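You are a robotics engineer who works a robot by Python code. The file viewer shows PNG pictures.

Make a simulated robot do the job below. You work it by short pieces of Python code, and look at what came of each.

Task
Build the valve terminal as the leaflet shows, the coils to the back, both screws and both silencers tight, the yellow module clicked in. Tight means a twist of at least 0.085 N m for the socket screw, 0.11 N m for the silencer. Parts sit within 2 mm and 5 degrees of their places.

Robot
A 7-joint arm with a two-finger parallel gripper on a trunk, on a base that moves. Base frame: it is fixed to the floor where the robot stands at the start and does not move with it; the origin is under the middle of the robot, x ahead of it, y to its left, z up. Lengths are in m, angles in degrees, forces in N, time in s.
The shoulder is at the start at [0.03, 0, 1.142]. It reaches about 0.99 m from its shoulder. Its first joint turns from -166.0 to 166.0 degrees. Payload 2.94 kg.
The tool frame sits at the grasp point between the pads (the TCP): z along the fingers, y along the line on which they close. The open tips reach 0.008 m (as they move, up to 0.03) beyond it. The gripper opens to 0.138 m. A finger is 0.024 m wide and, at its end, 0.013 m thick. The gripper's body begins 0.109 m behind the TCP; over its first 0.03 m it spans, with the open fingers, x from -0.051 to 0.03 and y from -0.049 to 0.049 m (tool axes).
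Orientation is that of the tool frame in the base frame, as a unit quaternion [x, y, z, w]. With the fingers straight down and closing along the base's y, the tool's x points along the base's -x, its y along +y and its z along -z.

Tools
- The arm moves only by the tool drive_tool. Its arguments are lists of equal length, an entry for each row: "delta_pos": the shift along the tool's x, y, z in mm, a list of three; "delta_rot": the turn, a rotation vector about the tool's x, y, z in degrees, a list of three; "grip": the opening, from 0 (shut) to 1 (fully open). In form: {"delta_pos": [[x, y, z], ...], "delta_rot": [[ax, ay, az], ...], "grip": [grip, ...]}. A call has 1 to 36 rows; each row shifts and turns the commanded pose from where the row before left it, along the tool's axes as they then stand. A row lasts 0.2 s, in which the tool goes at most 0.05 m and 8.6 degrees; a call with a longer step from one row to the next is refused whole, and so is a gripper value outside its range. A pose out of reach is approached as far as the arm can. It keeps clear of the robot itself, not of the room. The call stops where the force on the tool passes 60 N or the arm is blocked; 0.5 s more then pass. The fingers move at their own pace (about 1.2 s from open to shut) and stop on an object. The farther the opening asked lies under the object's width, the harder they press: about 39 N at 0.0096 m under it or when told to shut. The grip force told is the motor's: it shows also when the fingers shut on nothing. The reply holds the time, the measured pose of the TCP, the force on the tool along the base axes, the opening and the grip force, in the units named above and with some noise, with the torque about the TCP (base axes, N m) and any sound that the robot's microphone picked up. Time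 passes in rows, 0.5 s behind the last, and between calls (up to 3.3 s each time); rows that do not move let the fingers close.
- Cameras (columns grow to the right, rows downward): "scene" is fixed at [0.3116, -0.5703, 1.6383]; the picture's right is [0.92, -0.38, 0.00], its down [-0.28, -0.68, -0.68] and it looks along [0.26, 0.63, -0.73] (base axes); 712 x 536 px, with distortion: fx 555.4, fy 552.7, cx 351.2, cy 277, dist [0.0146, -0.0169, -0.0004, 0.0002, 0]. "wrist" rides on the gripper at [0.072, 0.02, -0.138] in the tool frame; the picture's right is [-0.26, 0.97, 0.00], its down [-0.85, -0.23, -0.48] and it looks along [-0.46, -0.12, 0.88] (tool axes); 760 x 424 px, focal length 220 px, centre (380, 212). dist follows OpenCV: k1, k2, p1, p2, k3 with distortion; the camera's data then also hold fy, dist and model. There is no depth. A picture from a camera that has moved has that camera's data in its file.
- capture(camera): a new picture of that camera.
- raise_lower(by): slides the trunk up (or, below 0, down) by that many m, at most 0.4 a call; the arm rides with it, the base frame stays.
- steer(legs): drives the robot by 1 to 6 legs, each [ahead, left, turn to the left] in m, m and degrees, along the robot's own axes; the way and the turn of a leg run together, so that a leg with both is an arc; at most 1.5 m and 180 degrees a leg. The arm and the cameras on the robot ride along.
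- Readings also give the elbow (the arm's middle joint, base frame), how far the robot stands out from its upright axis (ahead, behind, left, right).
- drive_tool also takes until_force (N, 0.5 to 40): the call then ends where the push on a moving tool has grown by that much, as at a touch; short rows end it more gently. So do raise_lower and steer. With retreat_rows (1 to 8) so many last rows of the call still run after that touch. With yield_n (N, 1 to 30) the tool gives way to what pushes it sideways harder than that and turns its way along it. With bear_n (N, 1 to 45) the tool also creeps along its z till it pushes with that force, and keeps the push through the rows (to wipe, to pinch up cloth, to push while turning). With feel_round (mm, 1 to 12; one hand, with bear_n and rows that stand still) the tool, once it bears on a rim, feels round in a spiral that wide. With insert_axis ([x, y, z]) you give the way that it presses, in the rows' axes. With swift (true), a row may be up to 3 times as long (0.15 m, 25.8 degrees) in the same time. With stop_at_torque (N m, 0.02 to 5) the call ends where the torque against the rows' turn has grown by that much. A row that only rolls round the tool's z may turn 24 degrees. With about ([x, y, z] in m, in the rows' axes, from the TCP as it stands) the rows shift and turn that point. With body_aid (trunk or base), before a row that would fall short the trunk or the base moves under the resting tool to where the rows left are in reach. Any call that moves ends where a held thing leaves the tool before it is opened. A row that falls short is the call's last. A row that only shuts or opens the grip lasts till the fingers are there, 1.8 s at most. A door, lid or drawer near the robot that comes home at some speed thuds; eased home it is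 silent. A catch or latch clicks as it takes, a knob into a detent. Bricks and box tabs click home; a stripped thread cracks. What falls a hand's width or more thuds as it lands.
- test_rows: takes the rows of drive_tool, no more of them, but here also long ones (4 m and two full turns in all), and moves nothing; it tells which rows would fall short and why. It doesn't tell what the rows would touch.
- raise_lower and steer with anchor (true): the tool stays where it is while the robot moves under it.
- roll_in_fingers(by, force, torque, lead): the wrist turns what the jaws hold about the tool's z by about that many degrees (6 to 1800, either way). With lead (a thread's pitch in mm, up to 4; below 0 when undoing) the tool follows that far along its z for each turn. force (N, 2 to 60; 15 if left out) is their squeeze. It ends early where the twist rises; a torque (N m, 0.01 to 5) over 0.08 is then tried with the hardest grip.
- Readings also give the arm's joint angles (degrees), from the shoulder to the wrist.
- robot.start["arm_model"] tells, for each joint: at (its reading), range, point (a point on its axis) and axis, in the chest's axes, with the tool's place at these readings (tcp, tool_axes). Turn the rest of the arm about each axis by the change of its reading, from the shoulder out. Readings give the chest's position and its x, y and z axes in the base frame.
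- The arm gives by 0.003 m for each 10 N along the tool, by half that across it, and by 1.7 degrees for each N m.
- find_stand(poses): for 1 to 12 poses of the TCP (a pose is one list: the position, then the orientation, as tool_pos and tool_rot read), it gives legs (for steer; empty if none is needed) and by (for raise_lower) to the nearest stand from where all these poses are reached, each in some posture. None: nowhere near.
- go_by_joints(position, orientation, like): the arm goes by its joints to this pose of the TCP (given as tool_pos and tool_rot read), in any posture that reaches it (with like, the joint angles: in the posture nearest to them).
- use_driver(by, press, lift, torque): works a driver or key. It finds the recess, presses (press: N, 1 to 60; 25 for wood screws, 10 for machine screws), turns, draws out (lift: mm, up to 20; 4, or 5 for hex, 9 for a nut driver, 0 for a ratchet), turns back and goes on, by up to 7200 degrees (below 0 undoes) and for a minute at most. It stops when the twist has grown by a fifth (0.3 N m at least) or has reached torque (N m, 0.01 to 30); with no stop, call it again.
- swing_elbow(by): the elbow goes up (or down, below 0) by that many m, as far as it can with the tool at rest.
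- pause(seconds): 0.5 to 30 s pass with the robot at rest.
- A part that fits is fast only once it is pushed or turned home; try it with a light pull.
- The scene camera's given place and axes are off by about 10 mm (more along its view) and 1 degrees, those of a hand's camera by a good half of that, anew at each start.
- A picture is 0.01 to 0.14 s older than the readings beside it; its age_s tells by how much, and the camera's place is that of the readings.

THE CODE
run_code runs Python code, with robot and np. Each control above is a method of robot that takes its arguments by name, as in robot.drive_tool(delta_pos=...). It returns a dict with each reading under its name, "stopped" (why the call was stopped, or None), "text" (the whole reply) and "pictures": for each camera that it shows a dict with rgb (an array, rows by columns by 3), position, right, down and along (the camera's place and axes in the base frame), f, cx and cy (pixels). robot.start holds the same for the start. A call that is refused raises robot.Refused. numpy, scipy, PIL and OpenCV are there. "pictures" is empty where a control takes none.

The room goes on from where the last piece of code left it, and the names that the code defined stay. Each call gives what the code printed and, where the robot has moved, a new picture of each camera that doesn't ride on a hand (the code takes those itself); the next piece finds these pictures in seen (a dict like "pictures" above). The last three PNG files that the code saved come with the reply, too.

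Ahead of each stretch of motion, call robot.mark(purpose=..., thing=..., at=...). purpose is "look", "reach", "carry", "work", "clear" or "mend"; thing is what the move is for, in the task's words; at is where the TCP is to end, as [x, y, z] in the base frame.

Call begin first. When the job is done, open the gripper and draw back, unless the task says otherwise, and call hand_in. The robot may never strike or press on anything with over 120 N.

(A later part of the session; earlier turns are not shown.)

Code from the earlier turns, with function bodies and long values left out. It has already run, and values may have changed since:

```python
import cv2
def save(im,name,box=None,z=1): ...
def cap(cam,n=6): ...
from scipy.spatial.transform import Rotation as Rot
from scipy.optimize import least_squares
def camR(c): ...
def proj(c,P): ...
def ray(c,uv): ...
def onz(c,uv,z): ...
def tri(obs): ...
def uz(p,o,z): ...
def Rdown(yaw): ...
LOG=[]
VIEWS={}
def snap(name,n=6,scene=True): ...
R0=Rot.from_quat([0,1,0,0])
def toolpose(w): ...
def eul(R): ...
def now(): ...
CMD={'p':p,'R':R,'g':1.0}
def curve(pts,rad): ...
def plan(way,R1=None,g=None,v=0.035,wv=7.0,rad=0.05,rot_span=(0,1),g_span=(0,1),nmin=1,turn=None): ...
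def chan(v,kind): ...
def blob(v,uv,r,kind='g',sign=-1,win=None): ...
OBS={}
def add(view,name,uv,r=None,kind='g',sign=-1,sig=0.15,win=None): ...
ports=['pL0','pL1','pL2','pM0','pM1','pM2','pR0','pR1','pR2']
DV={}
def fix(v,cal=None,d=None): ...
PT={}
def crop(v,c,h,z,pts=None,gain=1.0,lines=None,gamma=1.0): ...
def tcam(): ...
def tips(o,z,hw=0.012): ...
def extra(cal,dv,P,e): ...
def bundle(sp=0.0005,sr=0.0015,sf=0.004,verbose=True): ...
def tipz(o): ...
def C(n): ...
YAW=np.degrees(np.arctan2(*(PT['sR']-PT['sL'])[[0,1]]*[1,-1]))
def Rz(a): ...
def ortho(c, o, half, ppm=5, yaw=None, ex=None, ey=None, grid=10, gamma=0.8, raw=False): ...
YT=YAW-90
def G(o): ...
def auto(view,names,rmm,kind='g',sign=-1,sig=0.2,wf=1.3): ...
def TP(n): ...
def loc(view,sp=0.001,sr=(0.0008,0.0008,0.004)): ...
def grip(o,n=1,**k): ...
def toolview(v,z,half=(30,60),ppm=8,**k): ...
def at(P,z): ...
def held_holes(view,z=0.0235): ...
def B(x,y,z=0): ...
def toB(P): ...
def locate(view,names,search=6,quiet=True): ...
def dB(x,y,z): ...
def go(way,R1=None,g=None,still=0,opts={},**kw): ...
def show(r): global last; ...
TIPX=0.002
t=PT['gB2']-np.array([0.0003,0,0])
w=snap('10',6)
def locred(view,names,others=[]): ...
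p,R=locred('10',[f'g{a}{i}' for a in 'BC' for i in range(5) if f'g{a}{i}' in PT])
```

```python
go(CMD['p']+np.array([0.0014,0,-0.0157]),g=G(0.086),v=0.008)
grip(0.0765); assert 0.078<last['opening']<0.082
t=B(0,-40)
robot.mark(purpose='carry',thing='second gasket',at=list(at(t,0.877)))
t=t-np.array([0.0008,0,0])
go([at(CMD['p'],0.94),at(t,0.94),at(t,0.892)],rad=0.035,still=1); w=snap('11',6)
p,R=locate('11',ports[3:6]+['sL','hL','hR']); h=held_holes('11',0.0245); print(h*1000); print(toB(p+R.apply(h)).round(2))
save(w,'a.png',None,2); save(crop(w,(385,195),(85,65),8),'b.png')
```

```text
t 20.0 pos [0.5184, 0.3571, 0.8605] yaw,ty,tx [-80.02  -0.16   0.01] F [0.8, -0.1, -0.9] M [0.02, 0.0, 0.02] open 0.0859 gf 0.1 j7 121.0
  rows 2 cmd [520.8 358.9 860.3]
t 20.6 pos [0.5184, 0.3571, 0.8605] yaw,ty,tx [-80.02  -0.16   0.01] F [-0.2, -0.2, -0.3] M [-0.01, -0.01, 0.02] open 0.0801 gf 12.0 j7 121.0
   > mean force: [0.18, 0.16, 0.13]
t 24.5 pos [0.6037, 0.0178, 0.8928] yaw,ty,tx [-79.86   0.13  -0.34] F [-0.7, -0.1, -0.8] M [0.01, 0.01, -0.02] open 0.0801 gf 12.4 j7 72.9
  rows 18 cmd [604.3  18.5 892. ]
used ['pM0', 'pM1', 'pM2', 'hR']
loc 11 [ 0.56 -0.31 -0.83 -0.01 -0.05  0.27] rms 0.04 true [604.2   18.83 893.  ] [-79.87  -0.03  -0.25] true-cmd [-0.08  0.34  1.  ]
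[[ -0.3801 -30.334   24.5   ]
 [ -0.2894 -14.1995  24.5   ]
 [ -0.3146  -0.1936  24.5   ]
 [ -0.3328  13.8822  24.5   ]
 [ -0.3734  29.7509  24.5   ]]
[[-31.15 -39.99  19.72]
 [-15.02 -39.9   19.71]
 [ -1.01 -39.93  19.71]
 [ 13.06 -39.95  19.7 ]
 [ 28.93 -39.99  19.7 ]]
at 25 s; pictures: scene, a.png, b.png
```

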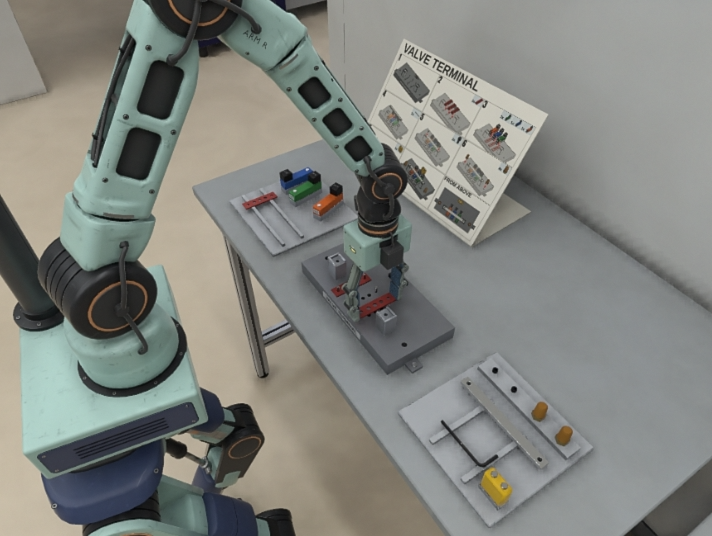

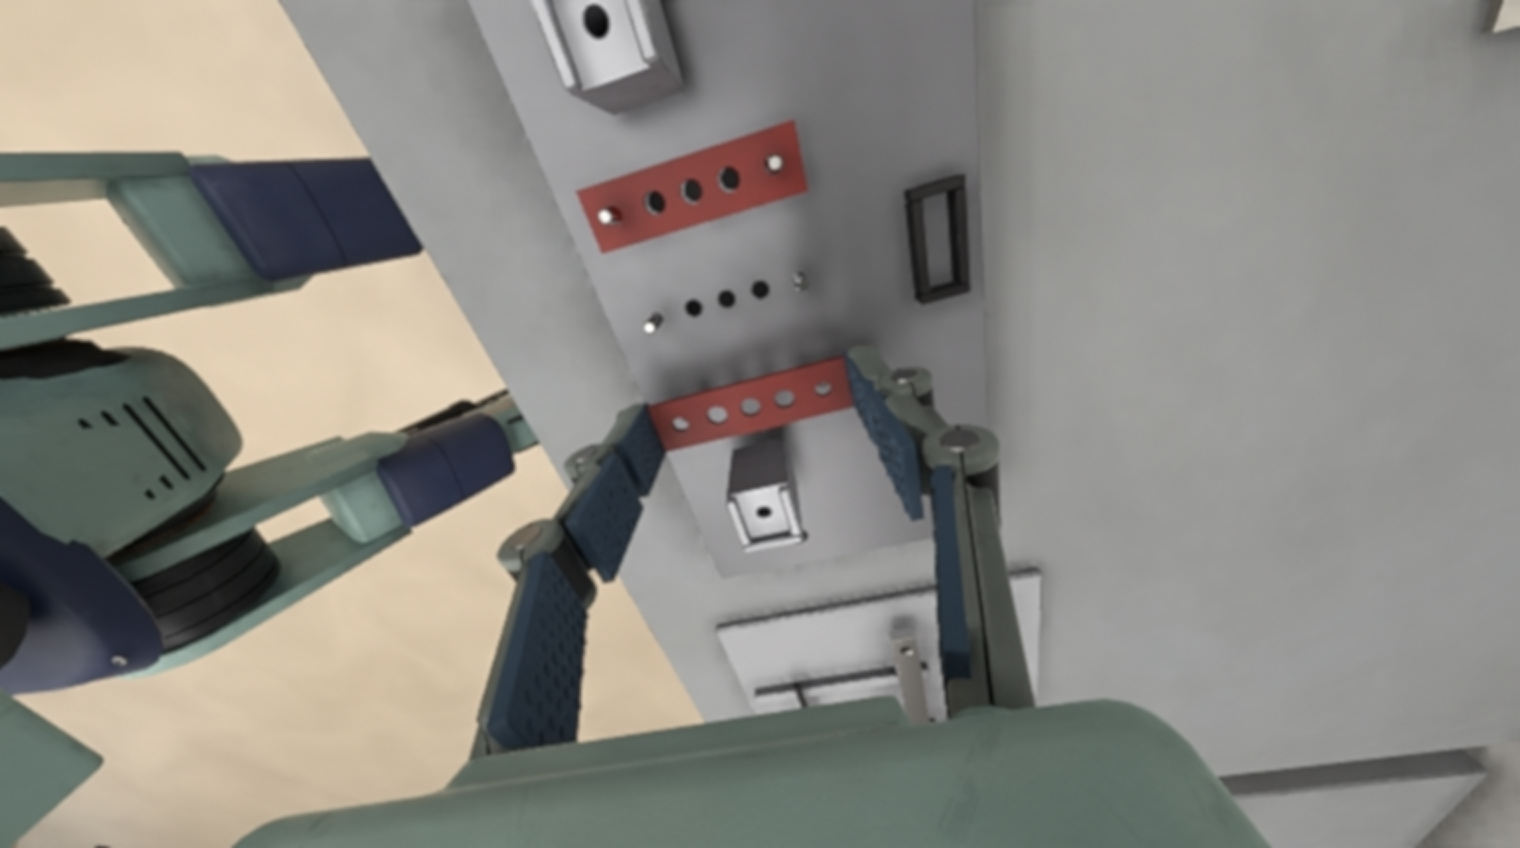

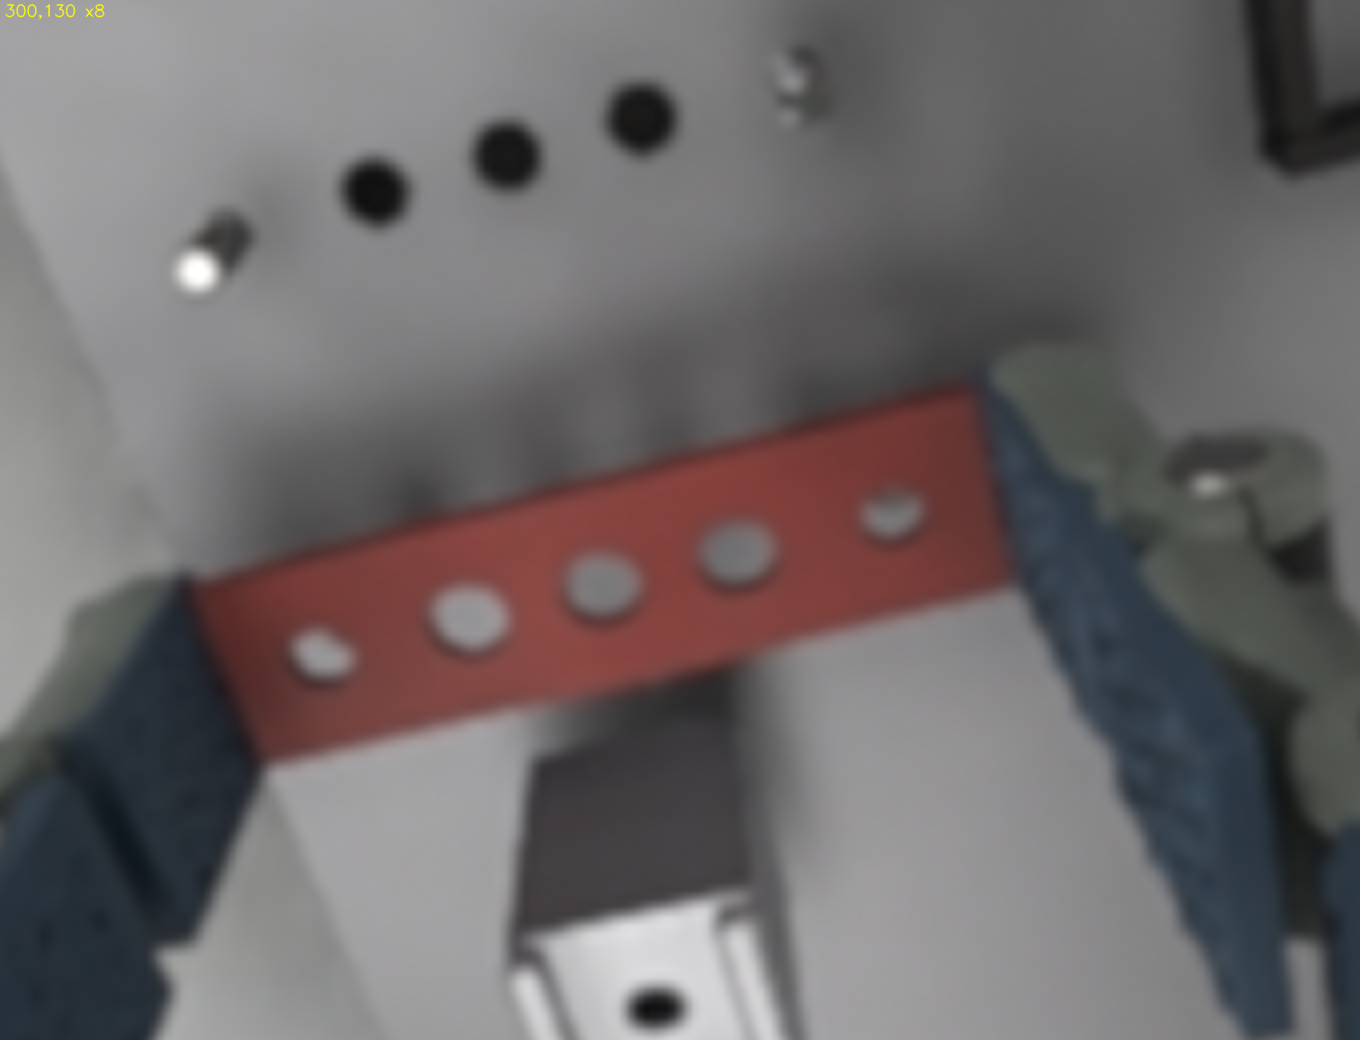

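```python
go([CMD['p']+dB(0.7,0,-2),CMD['p']+dB(0.7,0,-17)],v=0.003,rad=0.001,opts=dict(until_force=3)); w=snap('12',6)
p,R=locate('12',ports[3:6]+['sL','hL','hR']); print('tips',toB(p+R.apply([0,0,tipz(0.08)+TIPX])))
save(crop(w,(385,195),(85,65),8),'b.png')
# room for a side grip on the third gasket and plan view of valves
o=at(PT['gC2']+dB(70,-20,0),0.863)
save(ortho(C('10'),o,(100,100),6),'a.png'); print(toB(o))
```

```text
t 26.7 pos [0.6034, 0.0175, 0.8761] yaw,ty,tx [-79.86   0.13  -0.34] F [1.0, 0.3, 0.9] M [0.02, -0.04, -0.02] open 0.0801 gf 11.9 j7 72.0
   > stopped in row 8: the force on the tool changed by as much as was asked; the commanded pose now lies on the row's line, as far along as the tool got
  rows 8 cmd [605.   18.6 876.1]
used ['pM0', 'pM1', 'pM2', 'hR']
loc 12 [ 0.95  0.19  0.94 -0.02 -0.1  -1.5 ] rms 0.04 true [604.6   19.14 877.39] [-80.     0.07  -0.34] true-cmd [-0.38  0.53  1.27]
tips [ -0.4278 -39.4379   0.0849]
[ 45.4578 367.2993  14.2096]
at 27 s; pictures: scene, b.png, a.png
```

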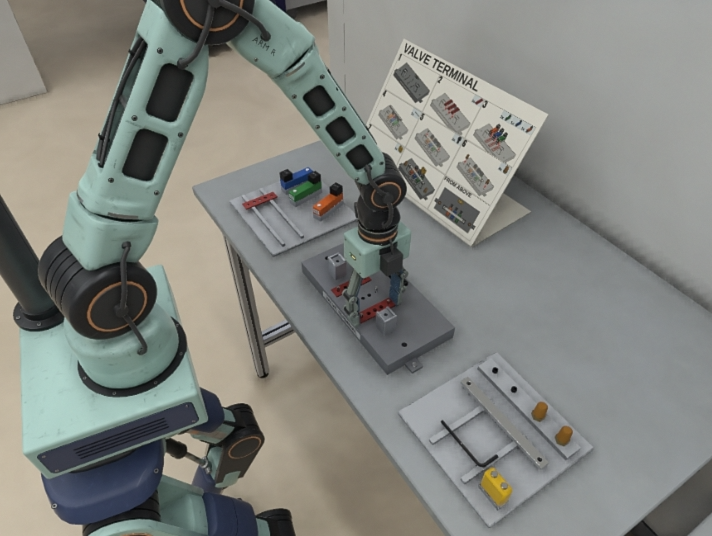

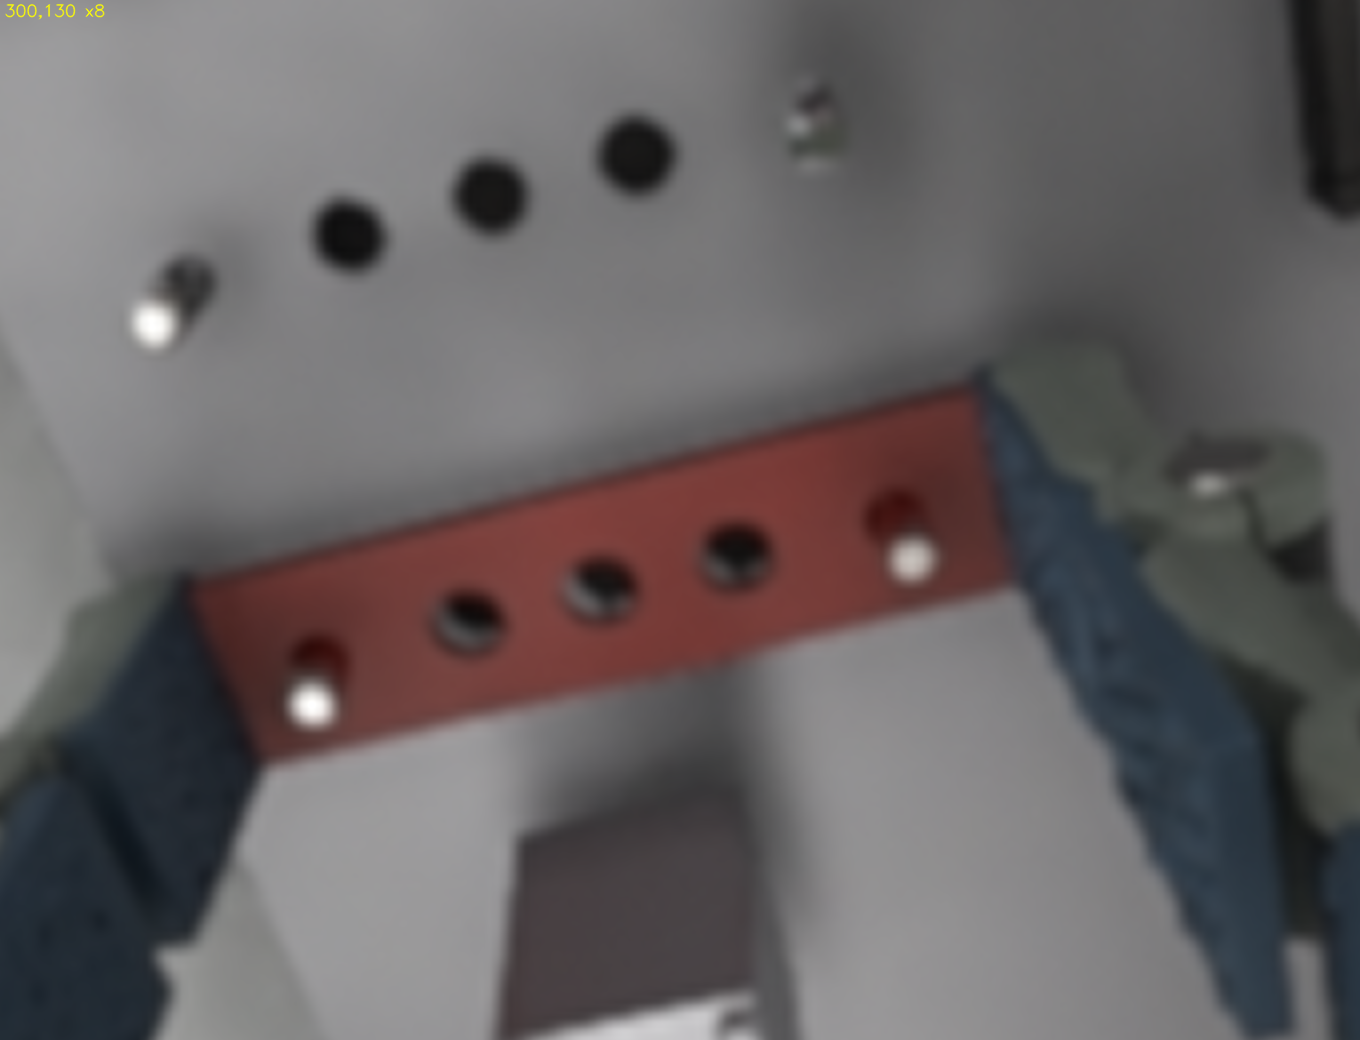

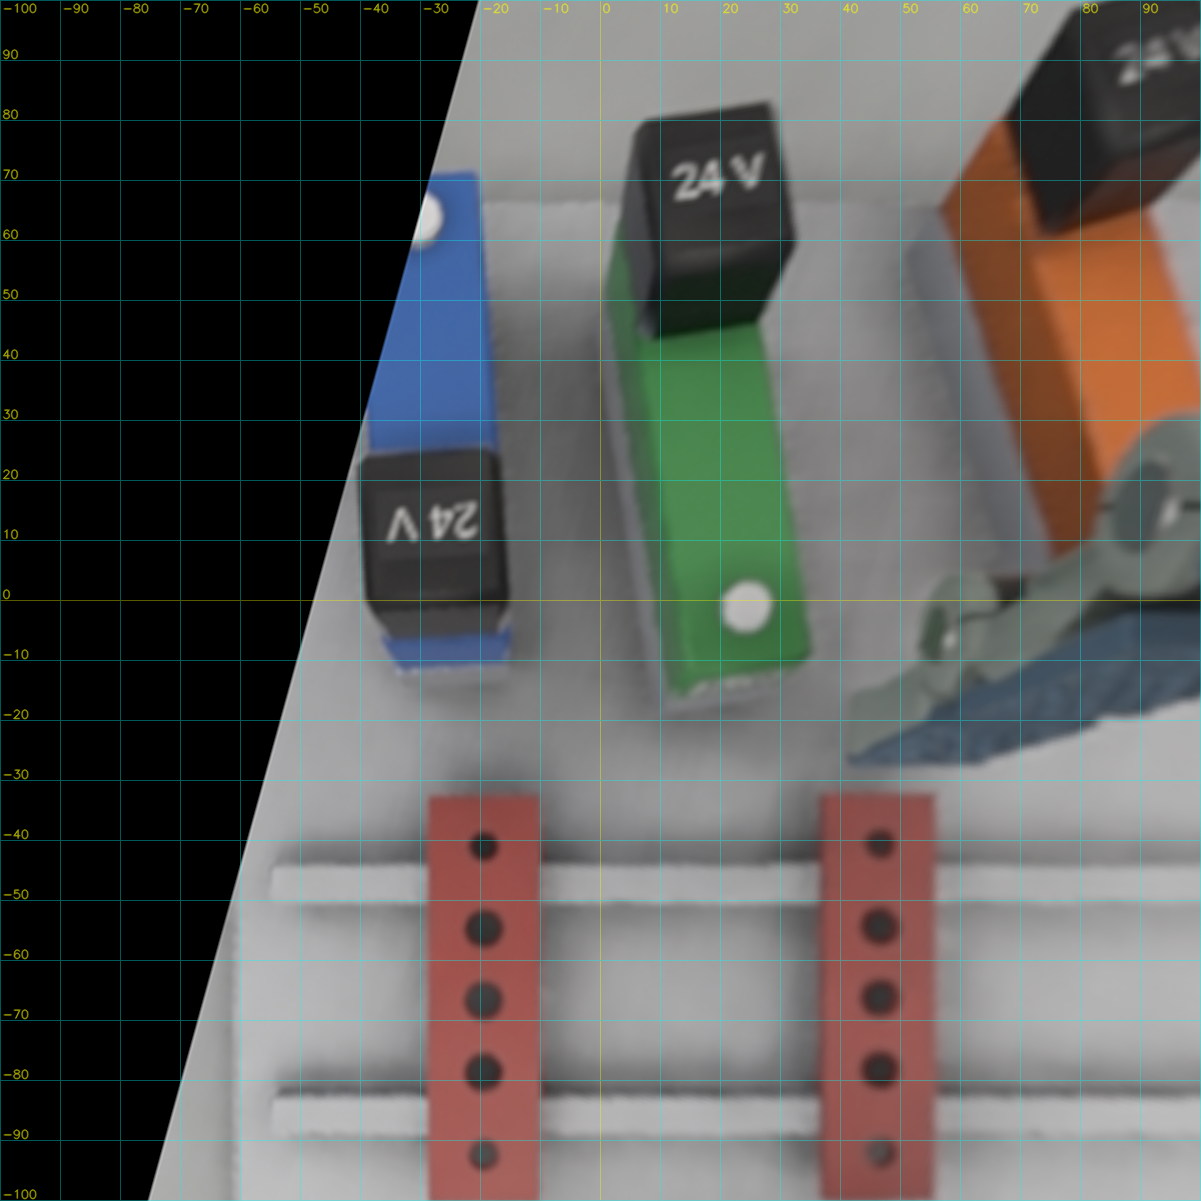

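```python
robot.mark(purpose='clear',thing='second gasket',at=list(at(CMD['p'],0.94)))
grip(0.088)
robot.mark(purpose='reach',thing='third gasket',at=list(at(PT['gC2'],0.864)))
t=PT['gC2']+np.array([0.0008,0,0])
go([at(CMD['p'],0.945),at(t,0.945),at(t,0.879)],Rdown(YAW+0.1),g=G(0.034),rad=0.04,still=1,rot_span=(0.18,0.9),g_span=(0.25,0.8)); w=snap('13',6)
print({n:toB(PT[n]).round(1) for n in PT if n[:2]=='gC'})
PT['gC4']=PT['gC2']+dB(30,0,0)
save(w,'a.png',None,2); save(crop(w,(385,195),(85,65),8,pts=proj(C('13'),np.array([PT[f'gC{i}'] for i in range(5)]))),'b.png')
```

```text
t 27.3 pos [0.6033, 0.0175, 0.8761] yaw,ty,tx [-79.86   0.13  -0.34] F [0.4, 0.4, 0.2] M [-0.01, -0.01, -0.01] open 0.0877 gf 0.1 j7 72.0
   > mean force: [0.17, -0.2, 0.13]
t 31.9 pos [0.5038, 0.4338, 0.8798] yaw,ty,tx [10.1   0.09 -0.24] F [-0.3, 0.2, -0.3] M [0.01, 0.0, 0.02] open 0.034 gf 0.1 j7 51.3
  rows 22 cmd [506.5 434.8 879. ]
{'gC0': array([-54.7, 387.5, -11.8]), 'gC1': array([-38.6, 387.4, -11.5]), 'gC2': array([-24.5, 387.3, -11.1]), 'gC3': array([-10.6, 387.3, -11.1])}
at 32 s; pictures: scene, a.png, b.png
```

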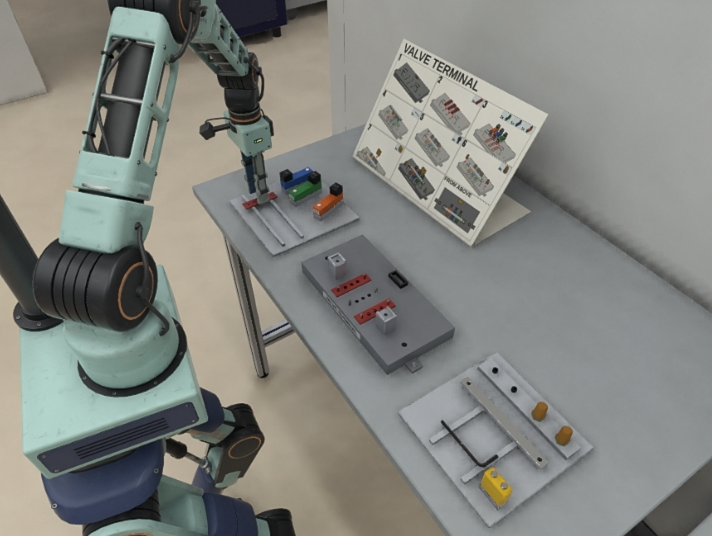

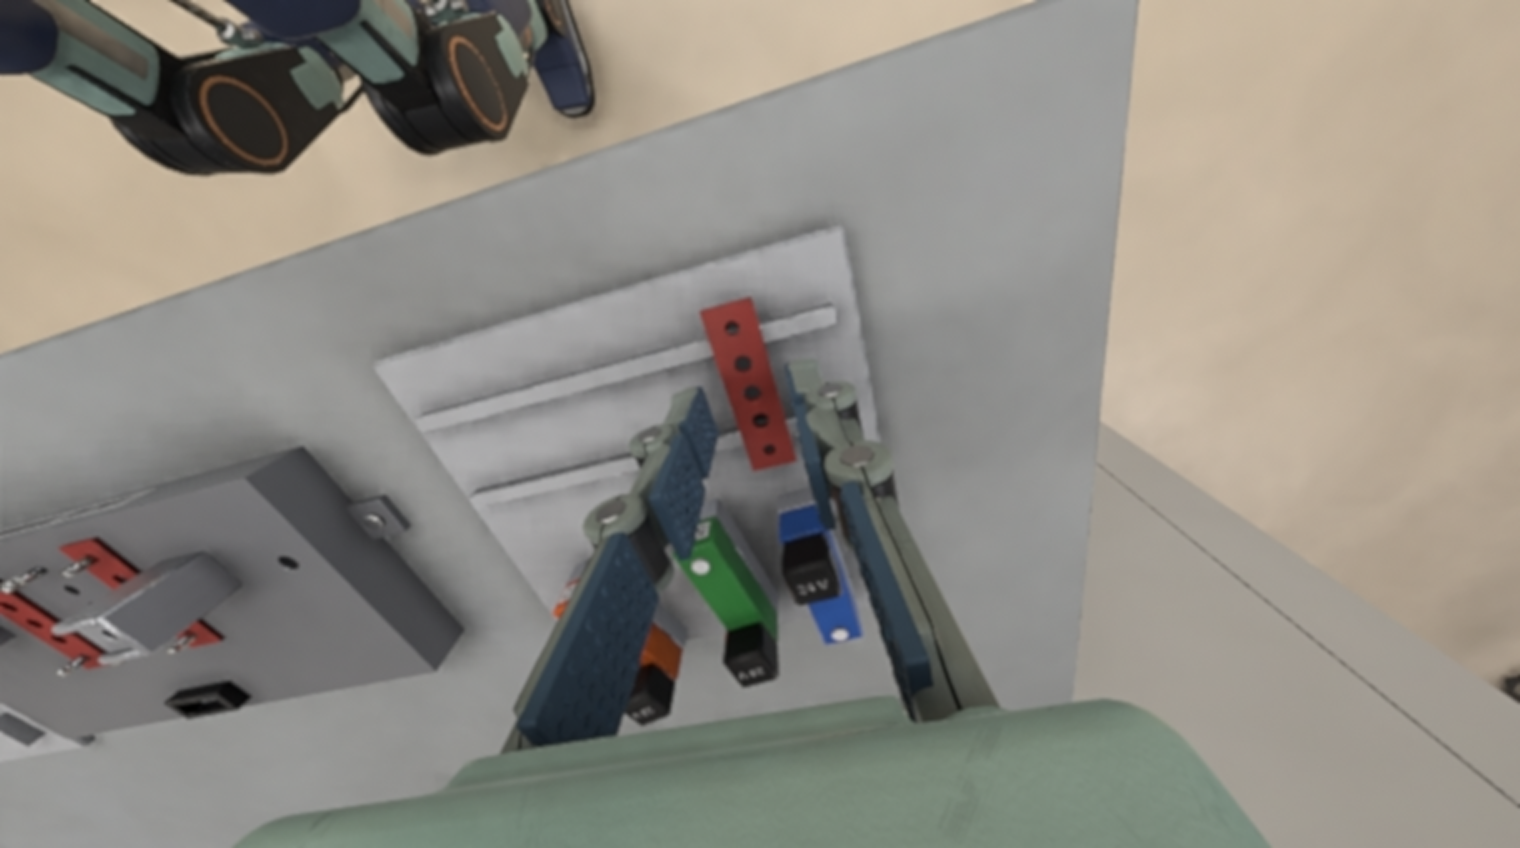

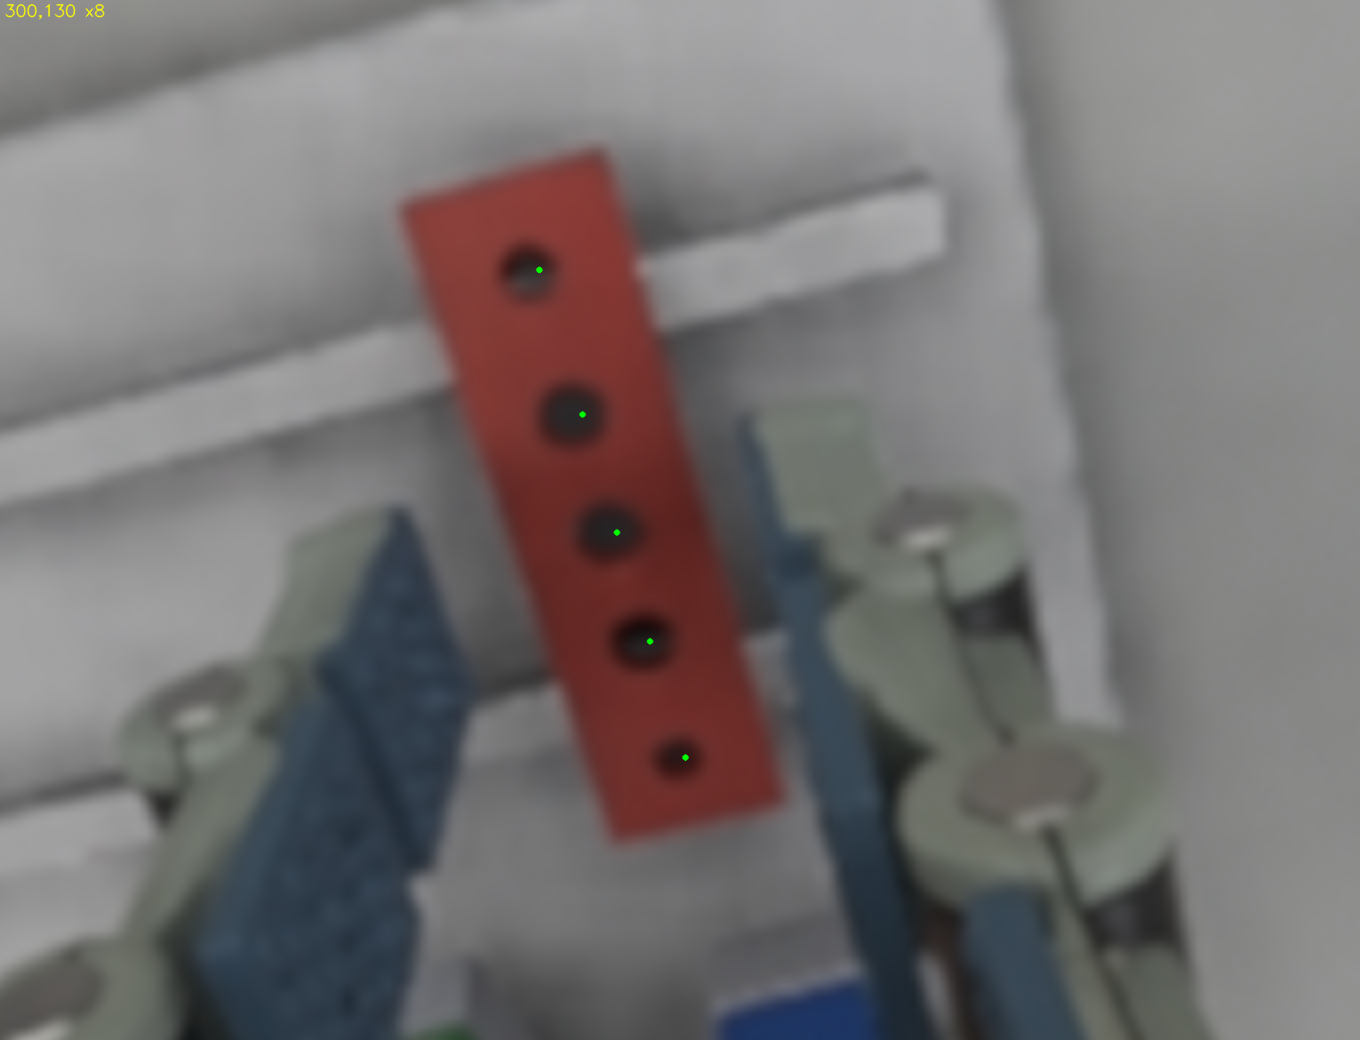

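```python
p,R=locred('13',[f'gC{i}' for i in range(5)])
auto('13',['bG','bB'],4,'min',1,0.3,wf=1.0); auto('13',['sL'],4); p,R=loc('13',sp=0.0012,sr=(.0012,.0012,.004))
d=at(PT['gC2'],0.8373)-(p+R.apply([0,0,0.0273])); print(d*1000); assert np.abs(d[:2]).max()<0.004 and -0.018<d[2]<-0.013
go(CMD['p']+d,g=G(0.028),v=0.008)
grip(0.018); assert 0.020<last['opening']<0.024
t=B(0,0)
robot.mark(purpose='carry',thing='third gasket',at=list(at(t,0.880)))
go([at(CMD['p'],0.945),at(t,0.945),at(t,0.895)],rad=0.035,still=1); w=snap('14',6)
save(w,'a.png',None,2); save(crop(w,(385,195),(130,75),6),'b.png'); save(crop(VIEWS['s14'],(358,285),(50,40),10),'c.png')
```

```text
loc 13 [-0.36  1.1   1.06  0.07 -0.01 -1.55] rms 0.15 true [503.44 434.94 880.47] [10.04  0.01 -0.18] true-cmd [-3.1   0.14  1.47]
bG [-0.01  0.55] [ 0.72 -0.12]
bB [-1.05  1.93] [ 3.01 -1.13]
sL [-1.2   0.35] [ 0.38 -1.53]
loc 13 [ 0.05  0.99  0.14 -0.01  0.44 -0.51] rms 0.45 true [503.8  434.89 879.51] [10.1   0.04 -0.18] true-cmd [-2.74  0.09  0.51]
[  1.9541  -0.0055 -14.9142]
t 32.7 pos [0.5063, 0.4346, 0.8644] yaw,ty,tx [10.55 -0.02 -0.23] F [0.1, -0.8, -0.3] M [-0.03, 0.02, 0.0] open 0.028 gf 0.1 j7 50.8
  rows 2 cmd [508.5 434.8 864.1]
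t 33.3 pos [0.5064, 0.4346, 0.8645] yaw,ty,tx [10.44 -0.13 -0.22] F [-0.4, -0.9, 0.9] M [-0.01, 0.03, -0.01] open 0.0222 gf 13.1 j7 50.8
   > mean force: [0.18, -0.05, 0.02]
t 37.3 pos [0.5981, 0.0565, 0.8947] yaw,ty,tx [10.44 -0.02 -0.23] F [0.7, 0.3, 0.5] M [0.0, 0.0, -0.01] open 0.0222 gf 12.6 j7 2.5
  rows 19 cmd [598.   57.9 895. ]
at 37 s; pictures: scene, a.png, b.png, c.png
```

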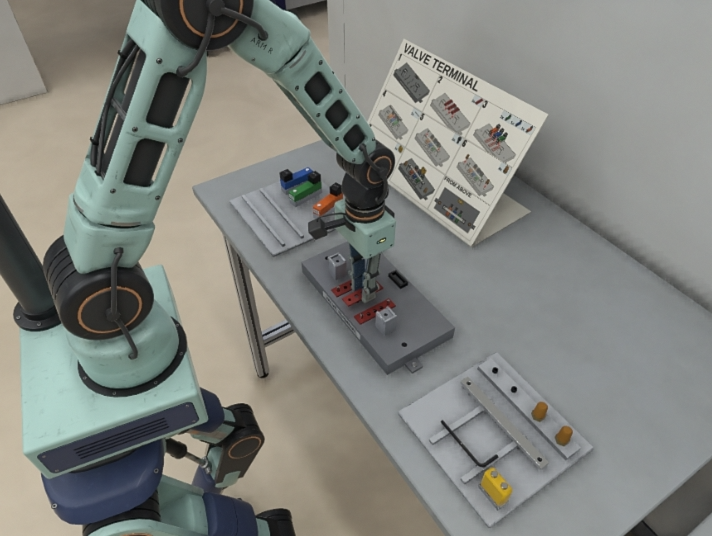

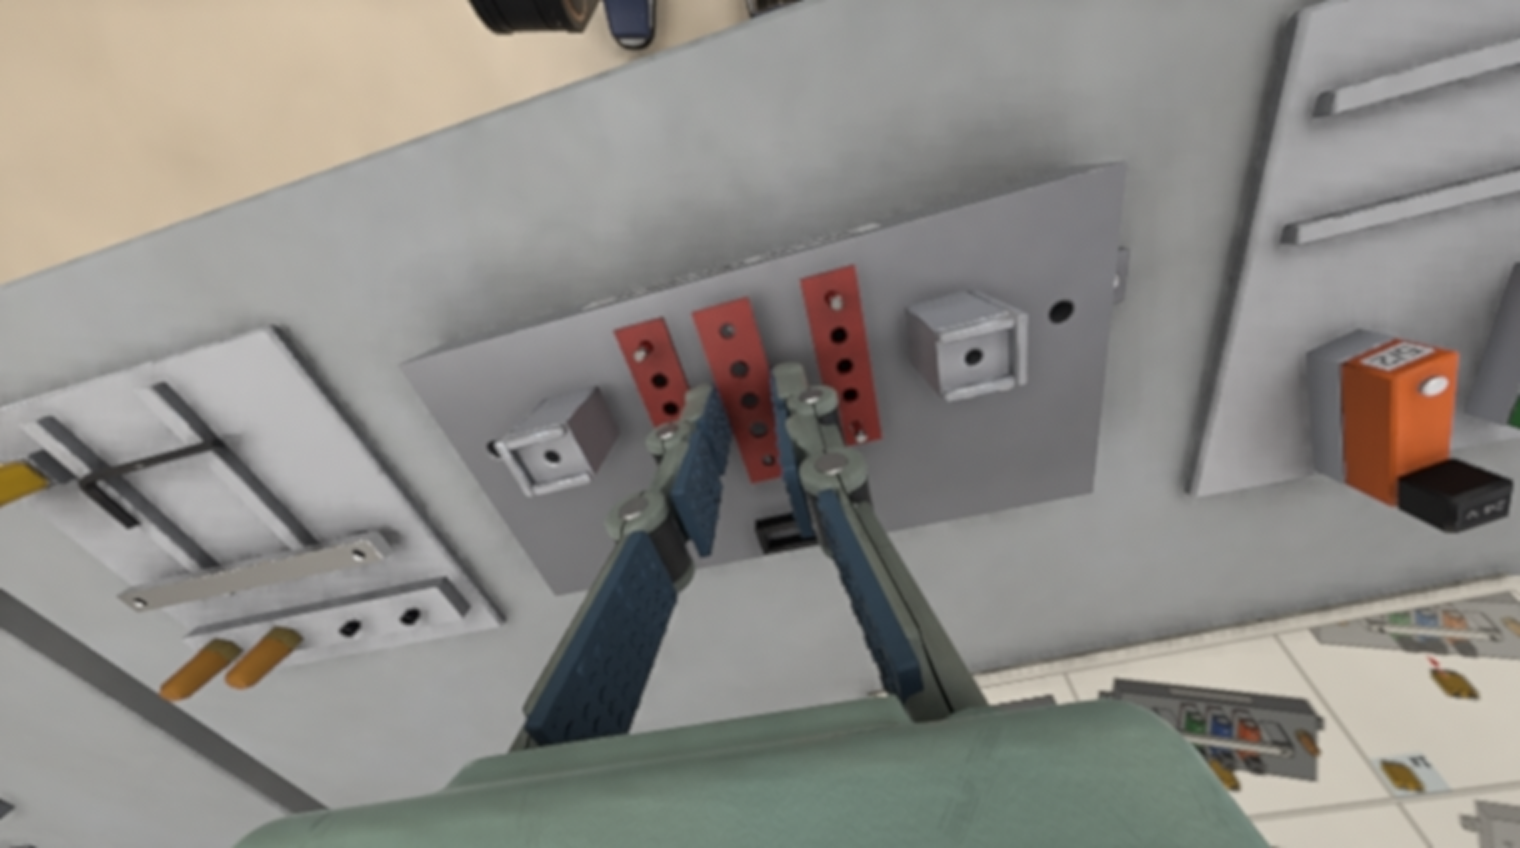

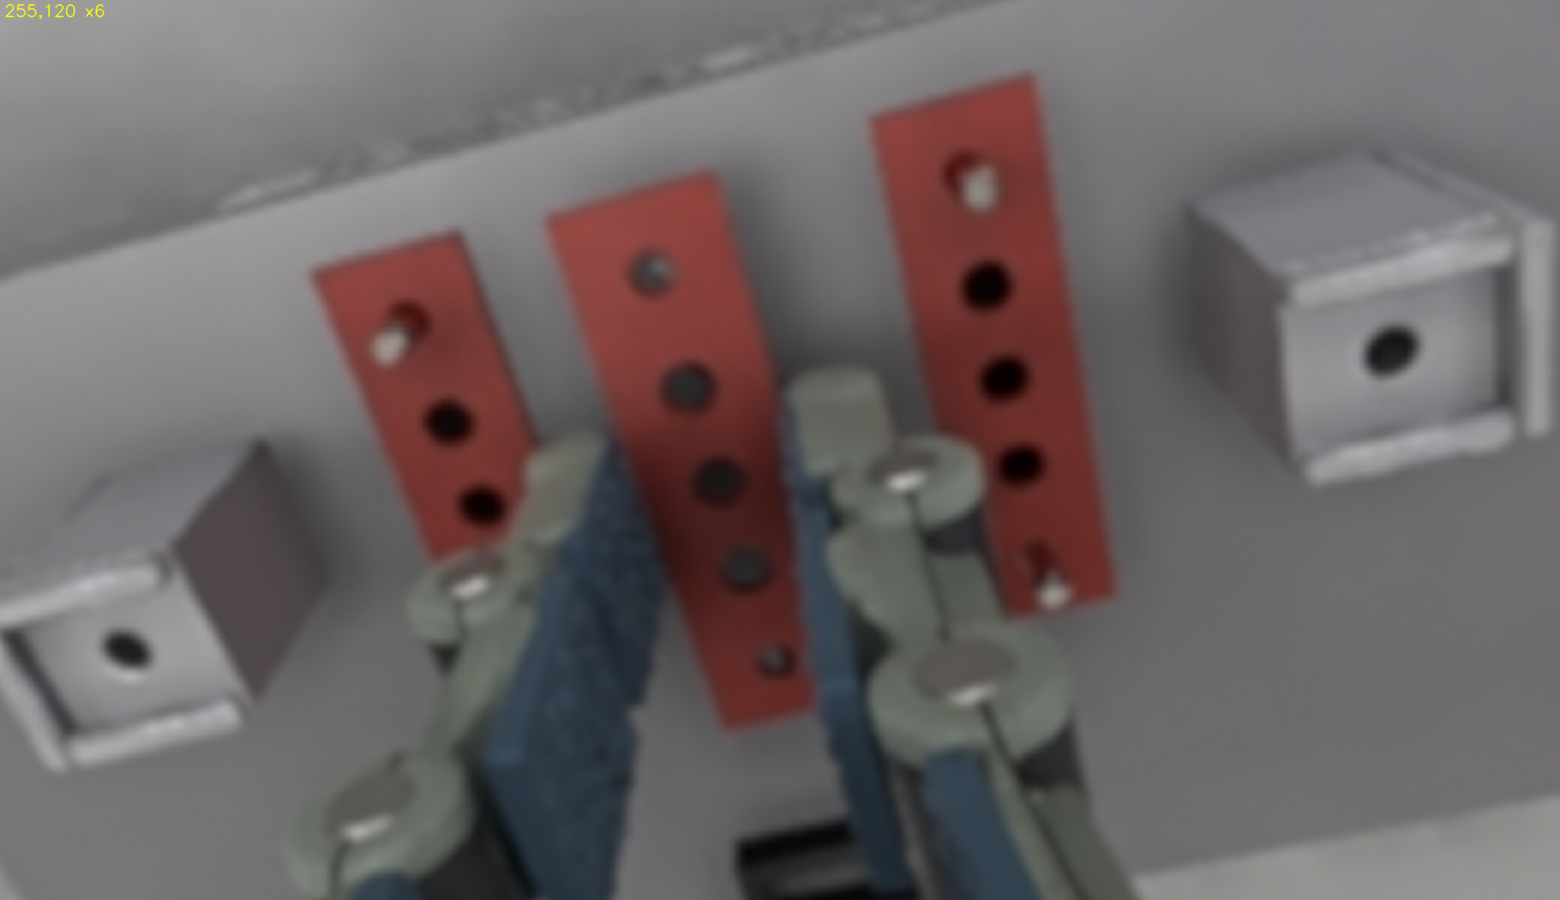

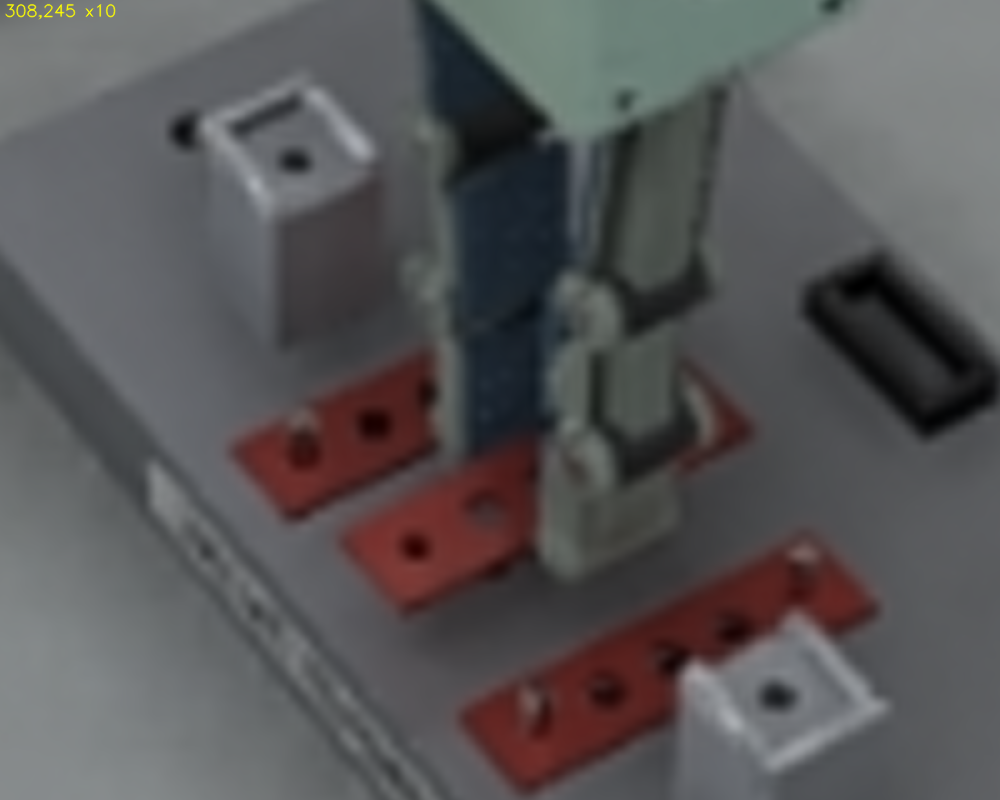

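```python
p,R=locate('14',['sL','hL','hR'])
def held_x(view):
    tc=tcam(); U=[]; xs=np.array([.03,.014,0,-.014,-.03])
    for x,r in zip(xs,[3.8,4.4,4.2,4,2.8]):
        u=proj(tc,[x,0,0.0273])[0]; U.append(blob(VIEWS[view],u,r,'red',-1,r*1.2+1.5))
    U=np.array(U)
    def P(q): return np.stack([q[0]+xs,q[1]+q[3]*xs,q[2]+q[4]*xs],1)
    s=least_squares(lambda q:np.r_[(proj(tc,P(q))-U).ravel()/0.15,q[4]/0.005,(q[2]-0.0273)/0.001],[0,0,0.027,0,0],x_scale=0.001); print(s.x*1000,s.fun.round(1))
    return P(s.x)
h=held_x('14'); print(toB(p+R.apply(h)).round(2))
for q in [(414,548),(487,510)]: print('scene',toB(onz(C('s14'),uz(q,(308,245),10),(p+R.apply(h))[0,2])))
```

```text
used ['sL', 'hL', 'hR']
loc 14 [-0.25 -0.24  1.28  0.11  0.06  0.47] rms 0.02 true [597.76  56.06 894.69] [10.56  0.08 -0.14] true-cmd [-0.29 -1.8  -0.31]
[ 1.5139 -0.1701 27.1393 -1.0054  0.9742] [ 0.1 -0.6  0.6  0.7 -0.4  0.7 -1.1 -0.5  0.9 -0.3  0.2 -0.2]
[[-32.17  -2.22  18.79]
 [-16.17  -2.08  18.78]
 [ -2.17  -1.96  18.77]
 [ 11.83  -1.84  18.75]
 [ 27.83  -1.71  18.74]]
scene [-32.3446  -2.4279  18.7929]
scene [-15.8948  -2.0552  18.7929]
at 37 s; pictures: none, as the robot has not moved
```

```python
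go(CMD['p']+dB(2.0,1.8,-2),Rz(-0.4)*CMD['R'],v=0.003,still=1); w=snap('15',5,False)
p,R=locate('15',['sL','hL','hR']); e=toB(p+R.apply(h)); print(e.round(2))
if np.abs(e[2,:2]).max()<1.0:
    c=dB(-0.7*e[2,0],-0.7*e[2,1],0)
    go([CMD['p']+c+dB(0,0,-1.5),CMD['p']+c+dB(0,0,-14)],v=0.003,rad=0.001,opts=dict(until_force=3)); w=snap('16',5)
    p,R=locate('16',['sL','hL','hR']); print('tips',toB(p+R.apply([0,0,tipz(0.022)+TIPX])))
save(crop(w,(385,195),(130,75),6),'b.png')
```

```text
t 37.9 pos [0.5984, 0.0578, 0.8929] yaw,ty,tx [10.1   0.09 -0.24] F [0.5, 0.5, -0.1] M [-0.01, -0.01, 0.0] open 0.0222 gf 12.7 j7 3.2
  rows 3 cmd [599.7  60.  893. ]
used ['sL', 'hL', 'hR']
loc 15 [-0.38  0.23  0.24 -0.47 -0.19 -0.51] rms 0.05 true [598.72  58.86 893.74] [10.04  0.02 -0.19] true-cmd [-0.99 -1.13  0.74]
[[-30.71   0.62  17.81]
 [-14.71   0.61  17.81]
 [ -0.71   0.61  17.81]
 [ 13.29   0.6   17.81]
 [ 29.29   0.59  17.82]]
t 39.1 pos [0.5986, 0.0593, 0.892] yaw,ty,tx [ 9.98  0.09 -0.24] F [-0.2, 0.0, 0.0] M [0.0, -0.03, 0.03] open 0.0222 gf 13.2 j7 3.3
   > stopped in row 3: the force on the tool changed by as much as was asked; the commanded pose now lies on the row's line, as far along as the tool got
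  rows 6 cmd [599.9  59.9 892.4]
used ['sL', 'hL', 'hR']
loc 16 [-0.32  0.5   0.51  0.54 -0.12 -1.16] rms 0.06 true [599.05  59.79 892.7 ] [10.02  0.02 -0.23] true-cmd [-0.88 -0.06  0.32]
tips [ 1.2898  1.6024 12.281 ]
at 39 s; pictures: scene, b.png
```

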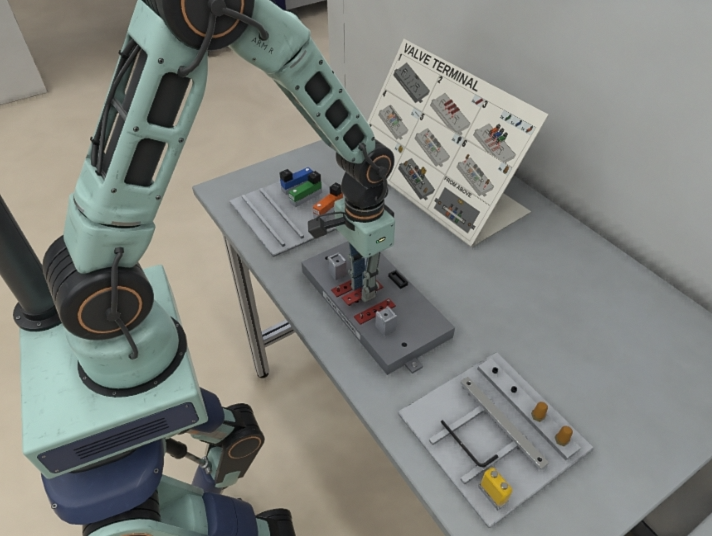

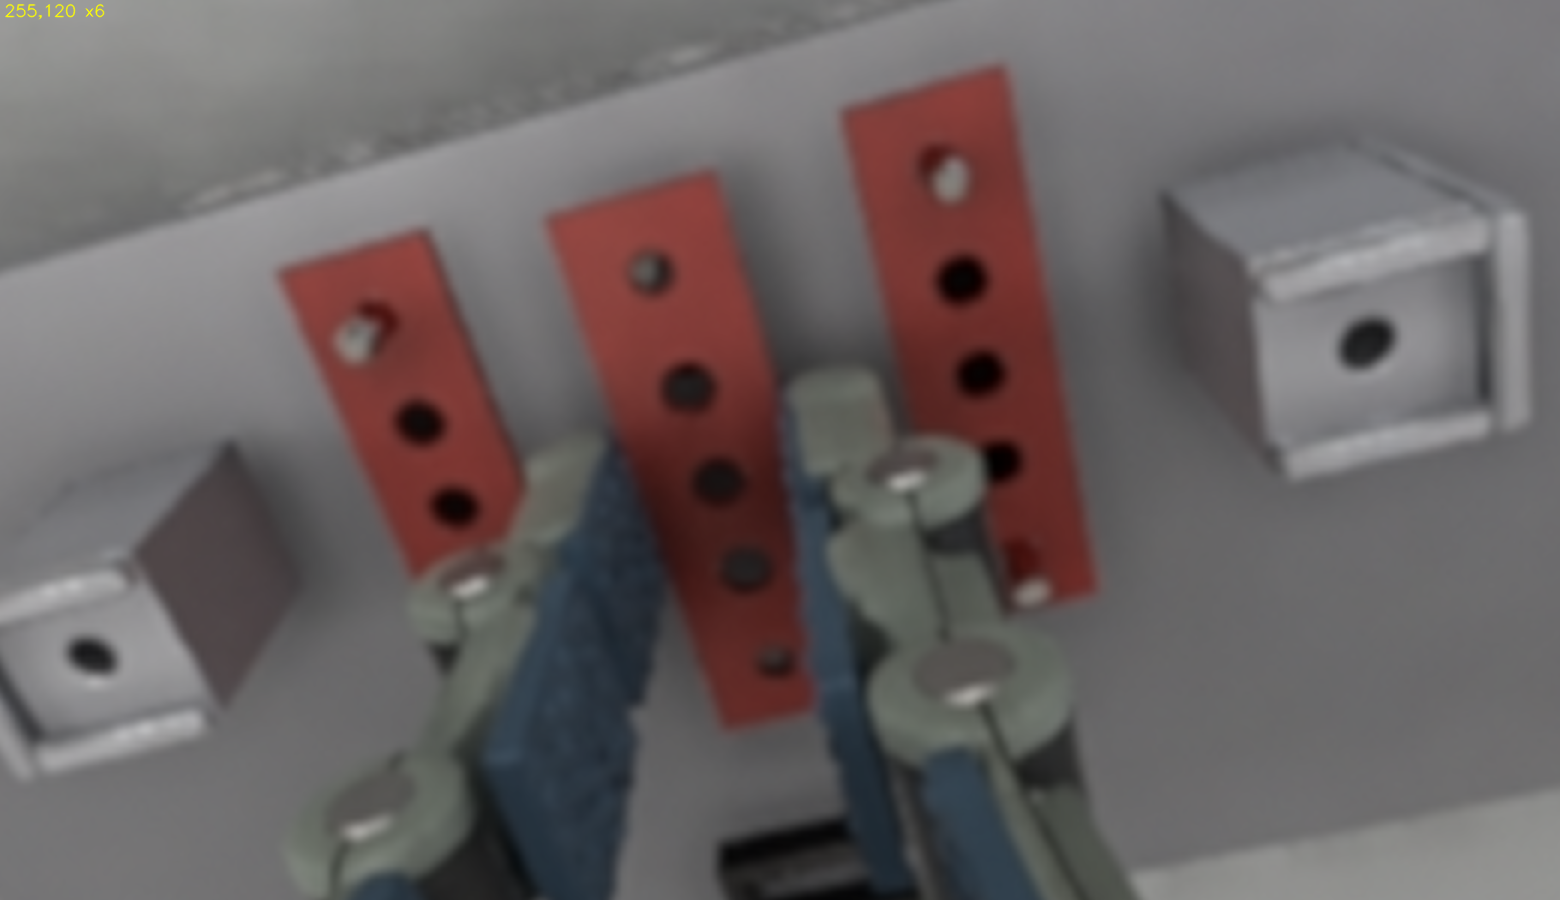

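```python
go(CMD['p']+dB(0.1,-1.3,0.3),v=0.003,still=1); w=snap('17',5,False)
p,R=locate('17',['sL','hL','hR']); e=toB(p+R.apply(h)); print(e.round(2))
if np.abs(e[2,:2]).max()<0.7:
    c=dB(-0.5*e[2,0],-0.5*e[2,1],0)
    go([CMD['p']+c+dB(0,0,-1.5),CMD['p']+c+dB(0,0,-14)],v=0.003,rad=0.001,opts=dict(until_force=3)); w=snap('18',5)
    p,R=locate('18',['sL','hL','hR']); print('tips',toB(p+R.apply([0,0,tipz(0.022)+TIPX])))
save(crop(w,(385,195),(130,75),6),'b.png')
```

```text
t 39.5 pos [0.5995, 0.0574, 0.893] yaw,ty,tx [ 9.98  0.1  -0.12] F [0.0, 0.1, -0.4] M [0.03, -0.01, 0.02] open 0.0222 gf 12.7 j7 3.1
  rows 2 cmd [600.3  58.6 892.7]
used ['sL', 'hL', 'hR']
loc 17 [ 0.58 -0.24  0.51 -0.69 -0.25  0.19] rms 0.05 true [599.52  58.1  892.68] [10.06  0.04 -0.11] true-cmd [-0.74 -0.49 -0.  ]
[[-30.05  -0.23  16.75]
 [-14.05  -0.24  16.75]
 [ -0.05  -0.24  16.75]
 [ 13.95  -0.24  16.75]
 [ 29.95  -0.25  16.75]]
t 41.0 pos [0.5974, 0.0576, 0.8786] yaw,ty,tx [ 9.98  0.09 -0.24] F [0.5, -0.9, -0.1] M [0.02, -0.01, -0.02] open 0.0222 gf 12.8 j7 3.3
  rows 6 cmd [600.3  58.7 878.7]
used ['sL', 'hL', 'hR']
loc 18 [ 1.39 -0.83  0.04 -0.26 -0.18  0.37] rms 0.02 true [598.98  58.5  879.63] [10.04  0.02 -0.18] true-cmd [-1.28 -0.21  0.95]
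tips [ 0.9999  0.3603 -0.7872]
at 41 s; pictures: scene, b.png
```

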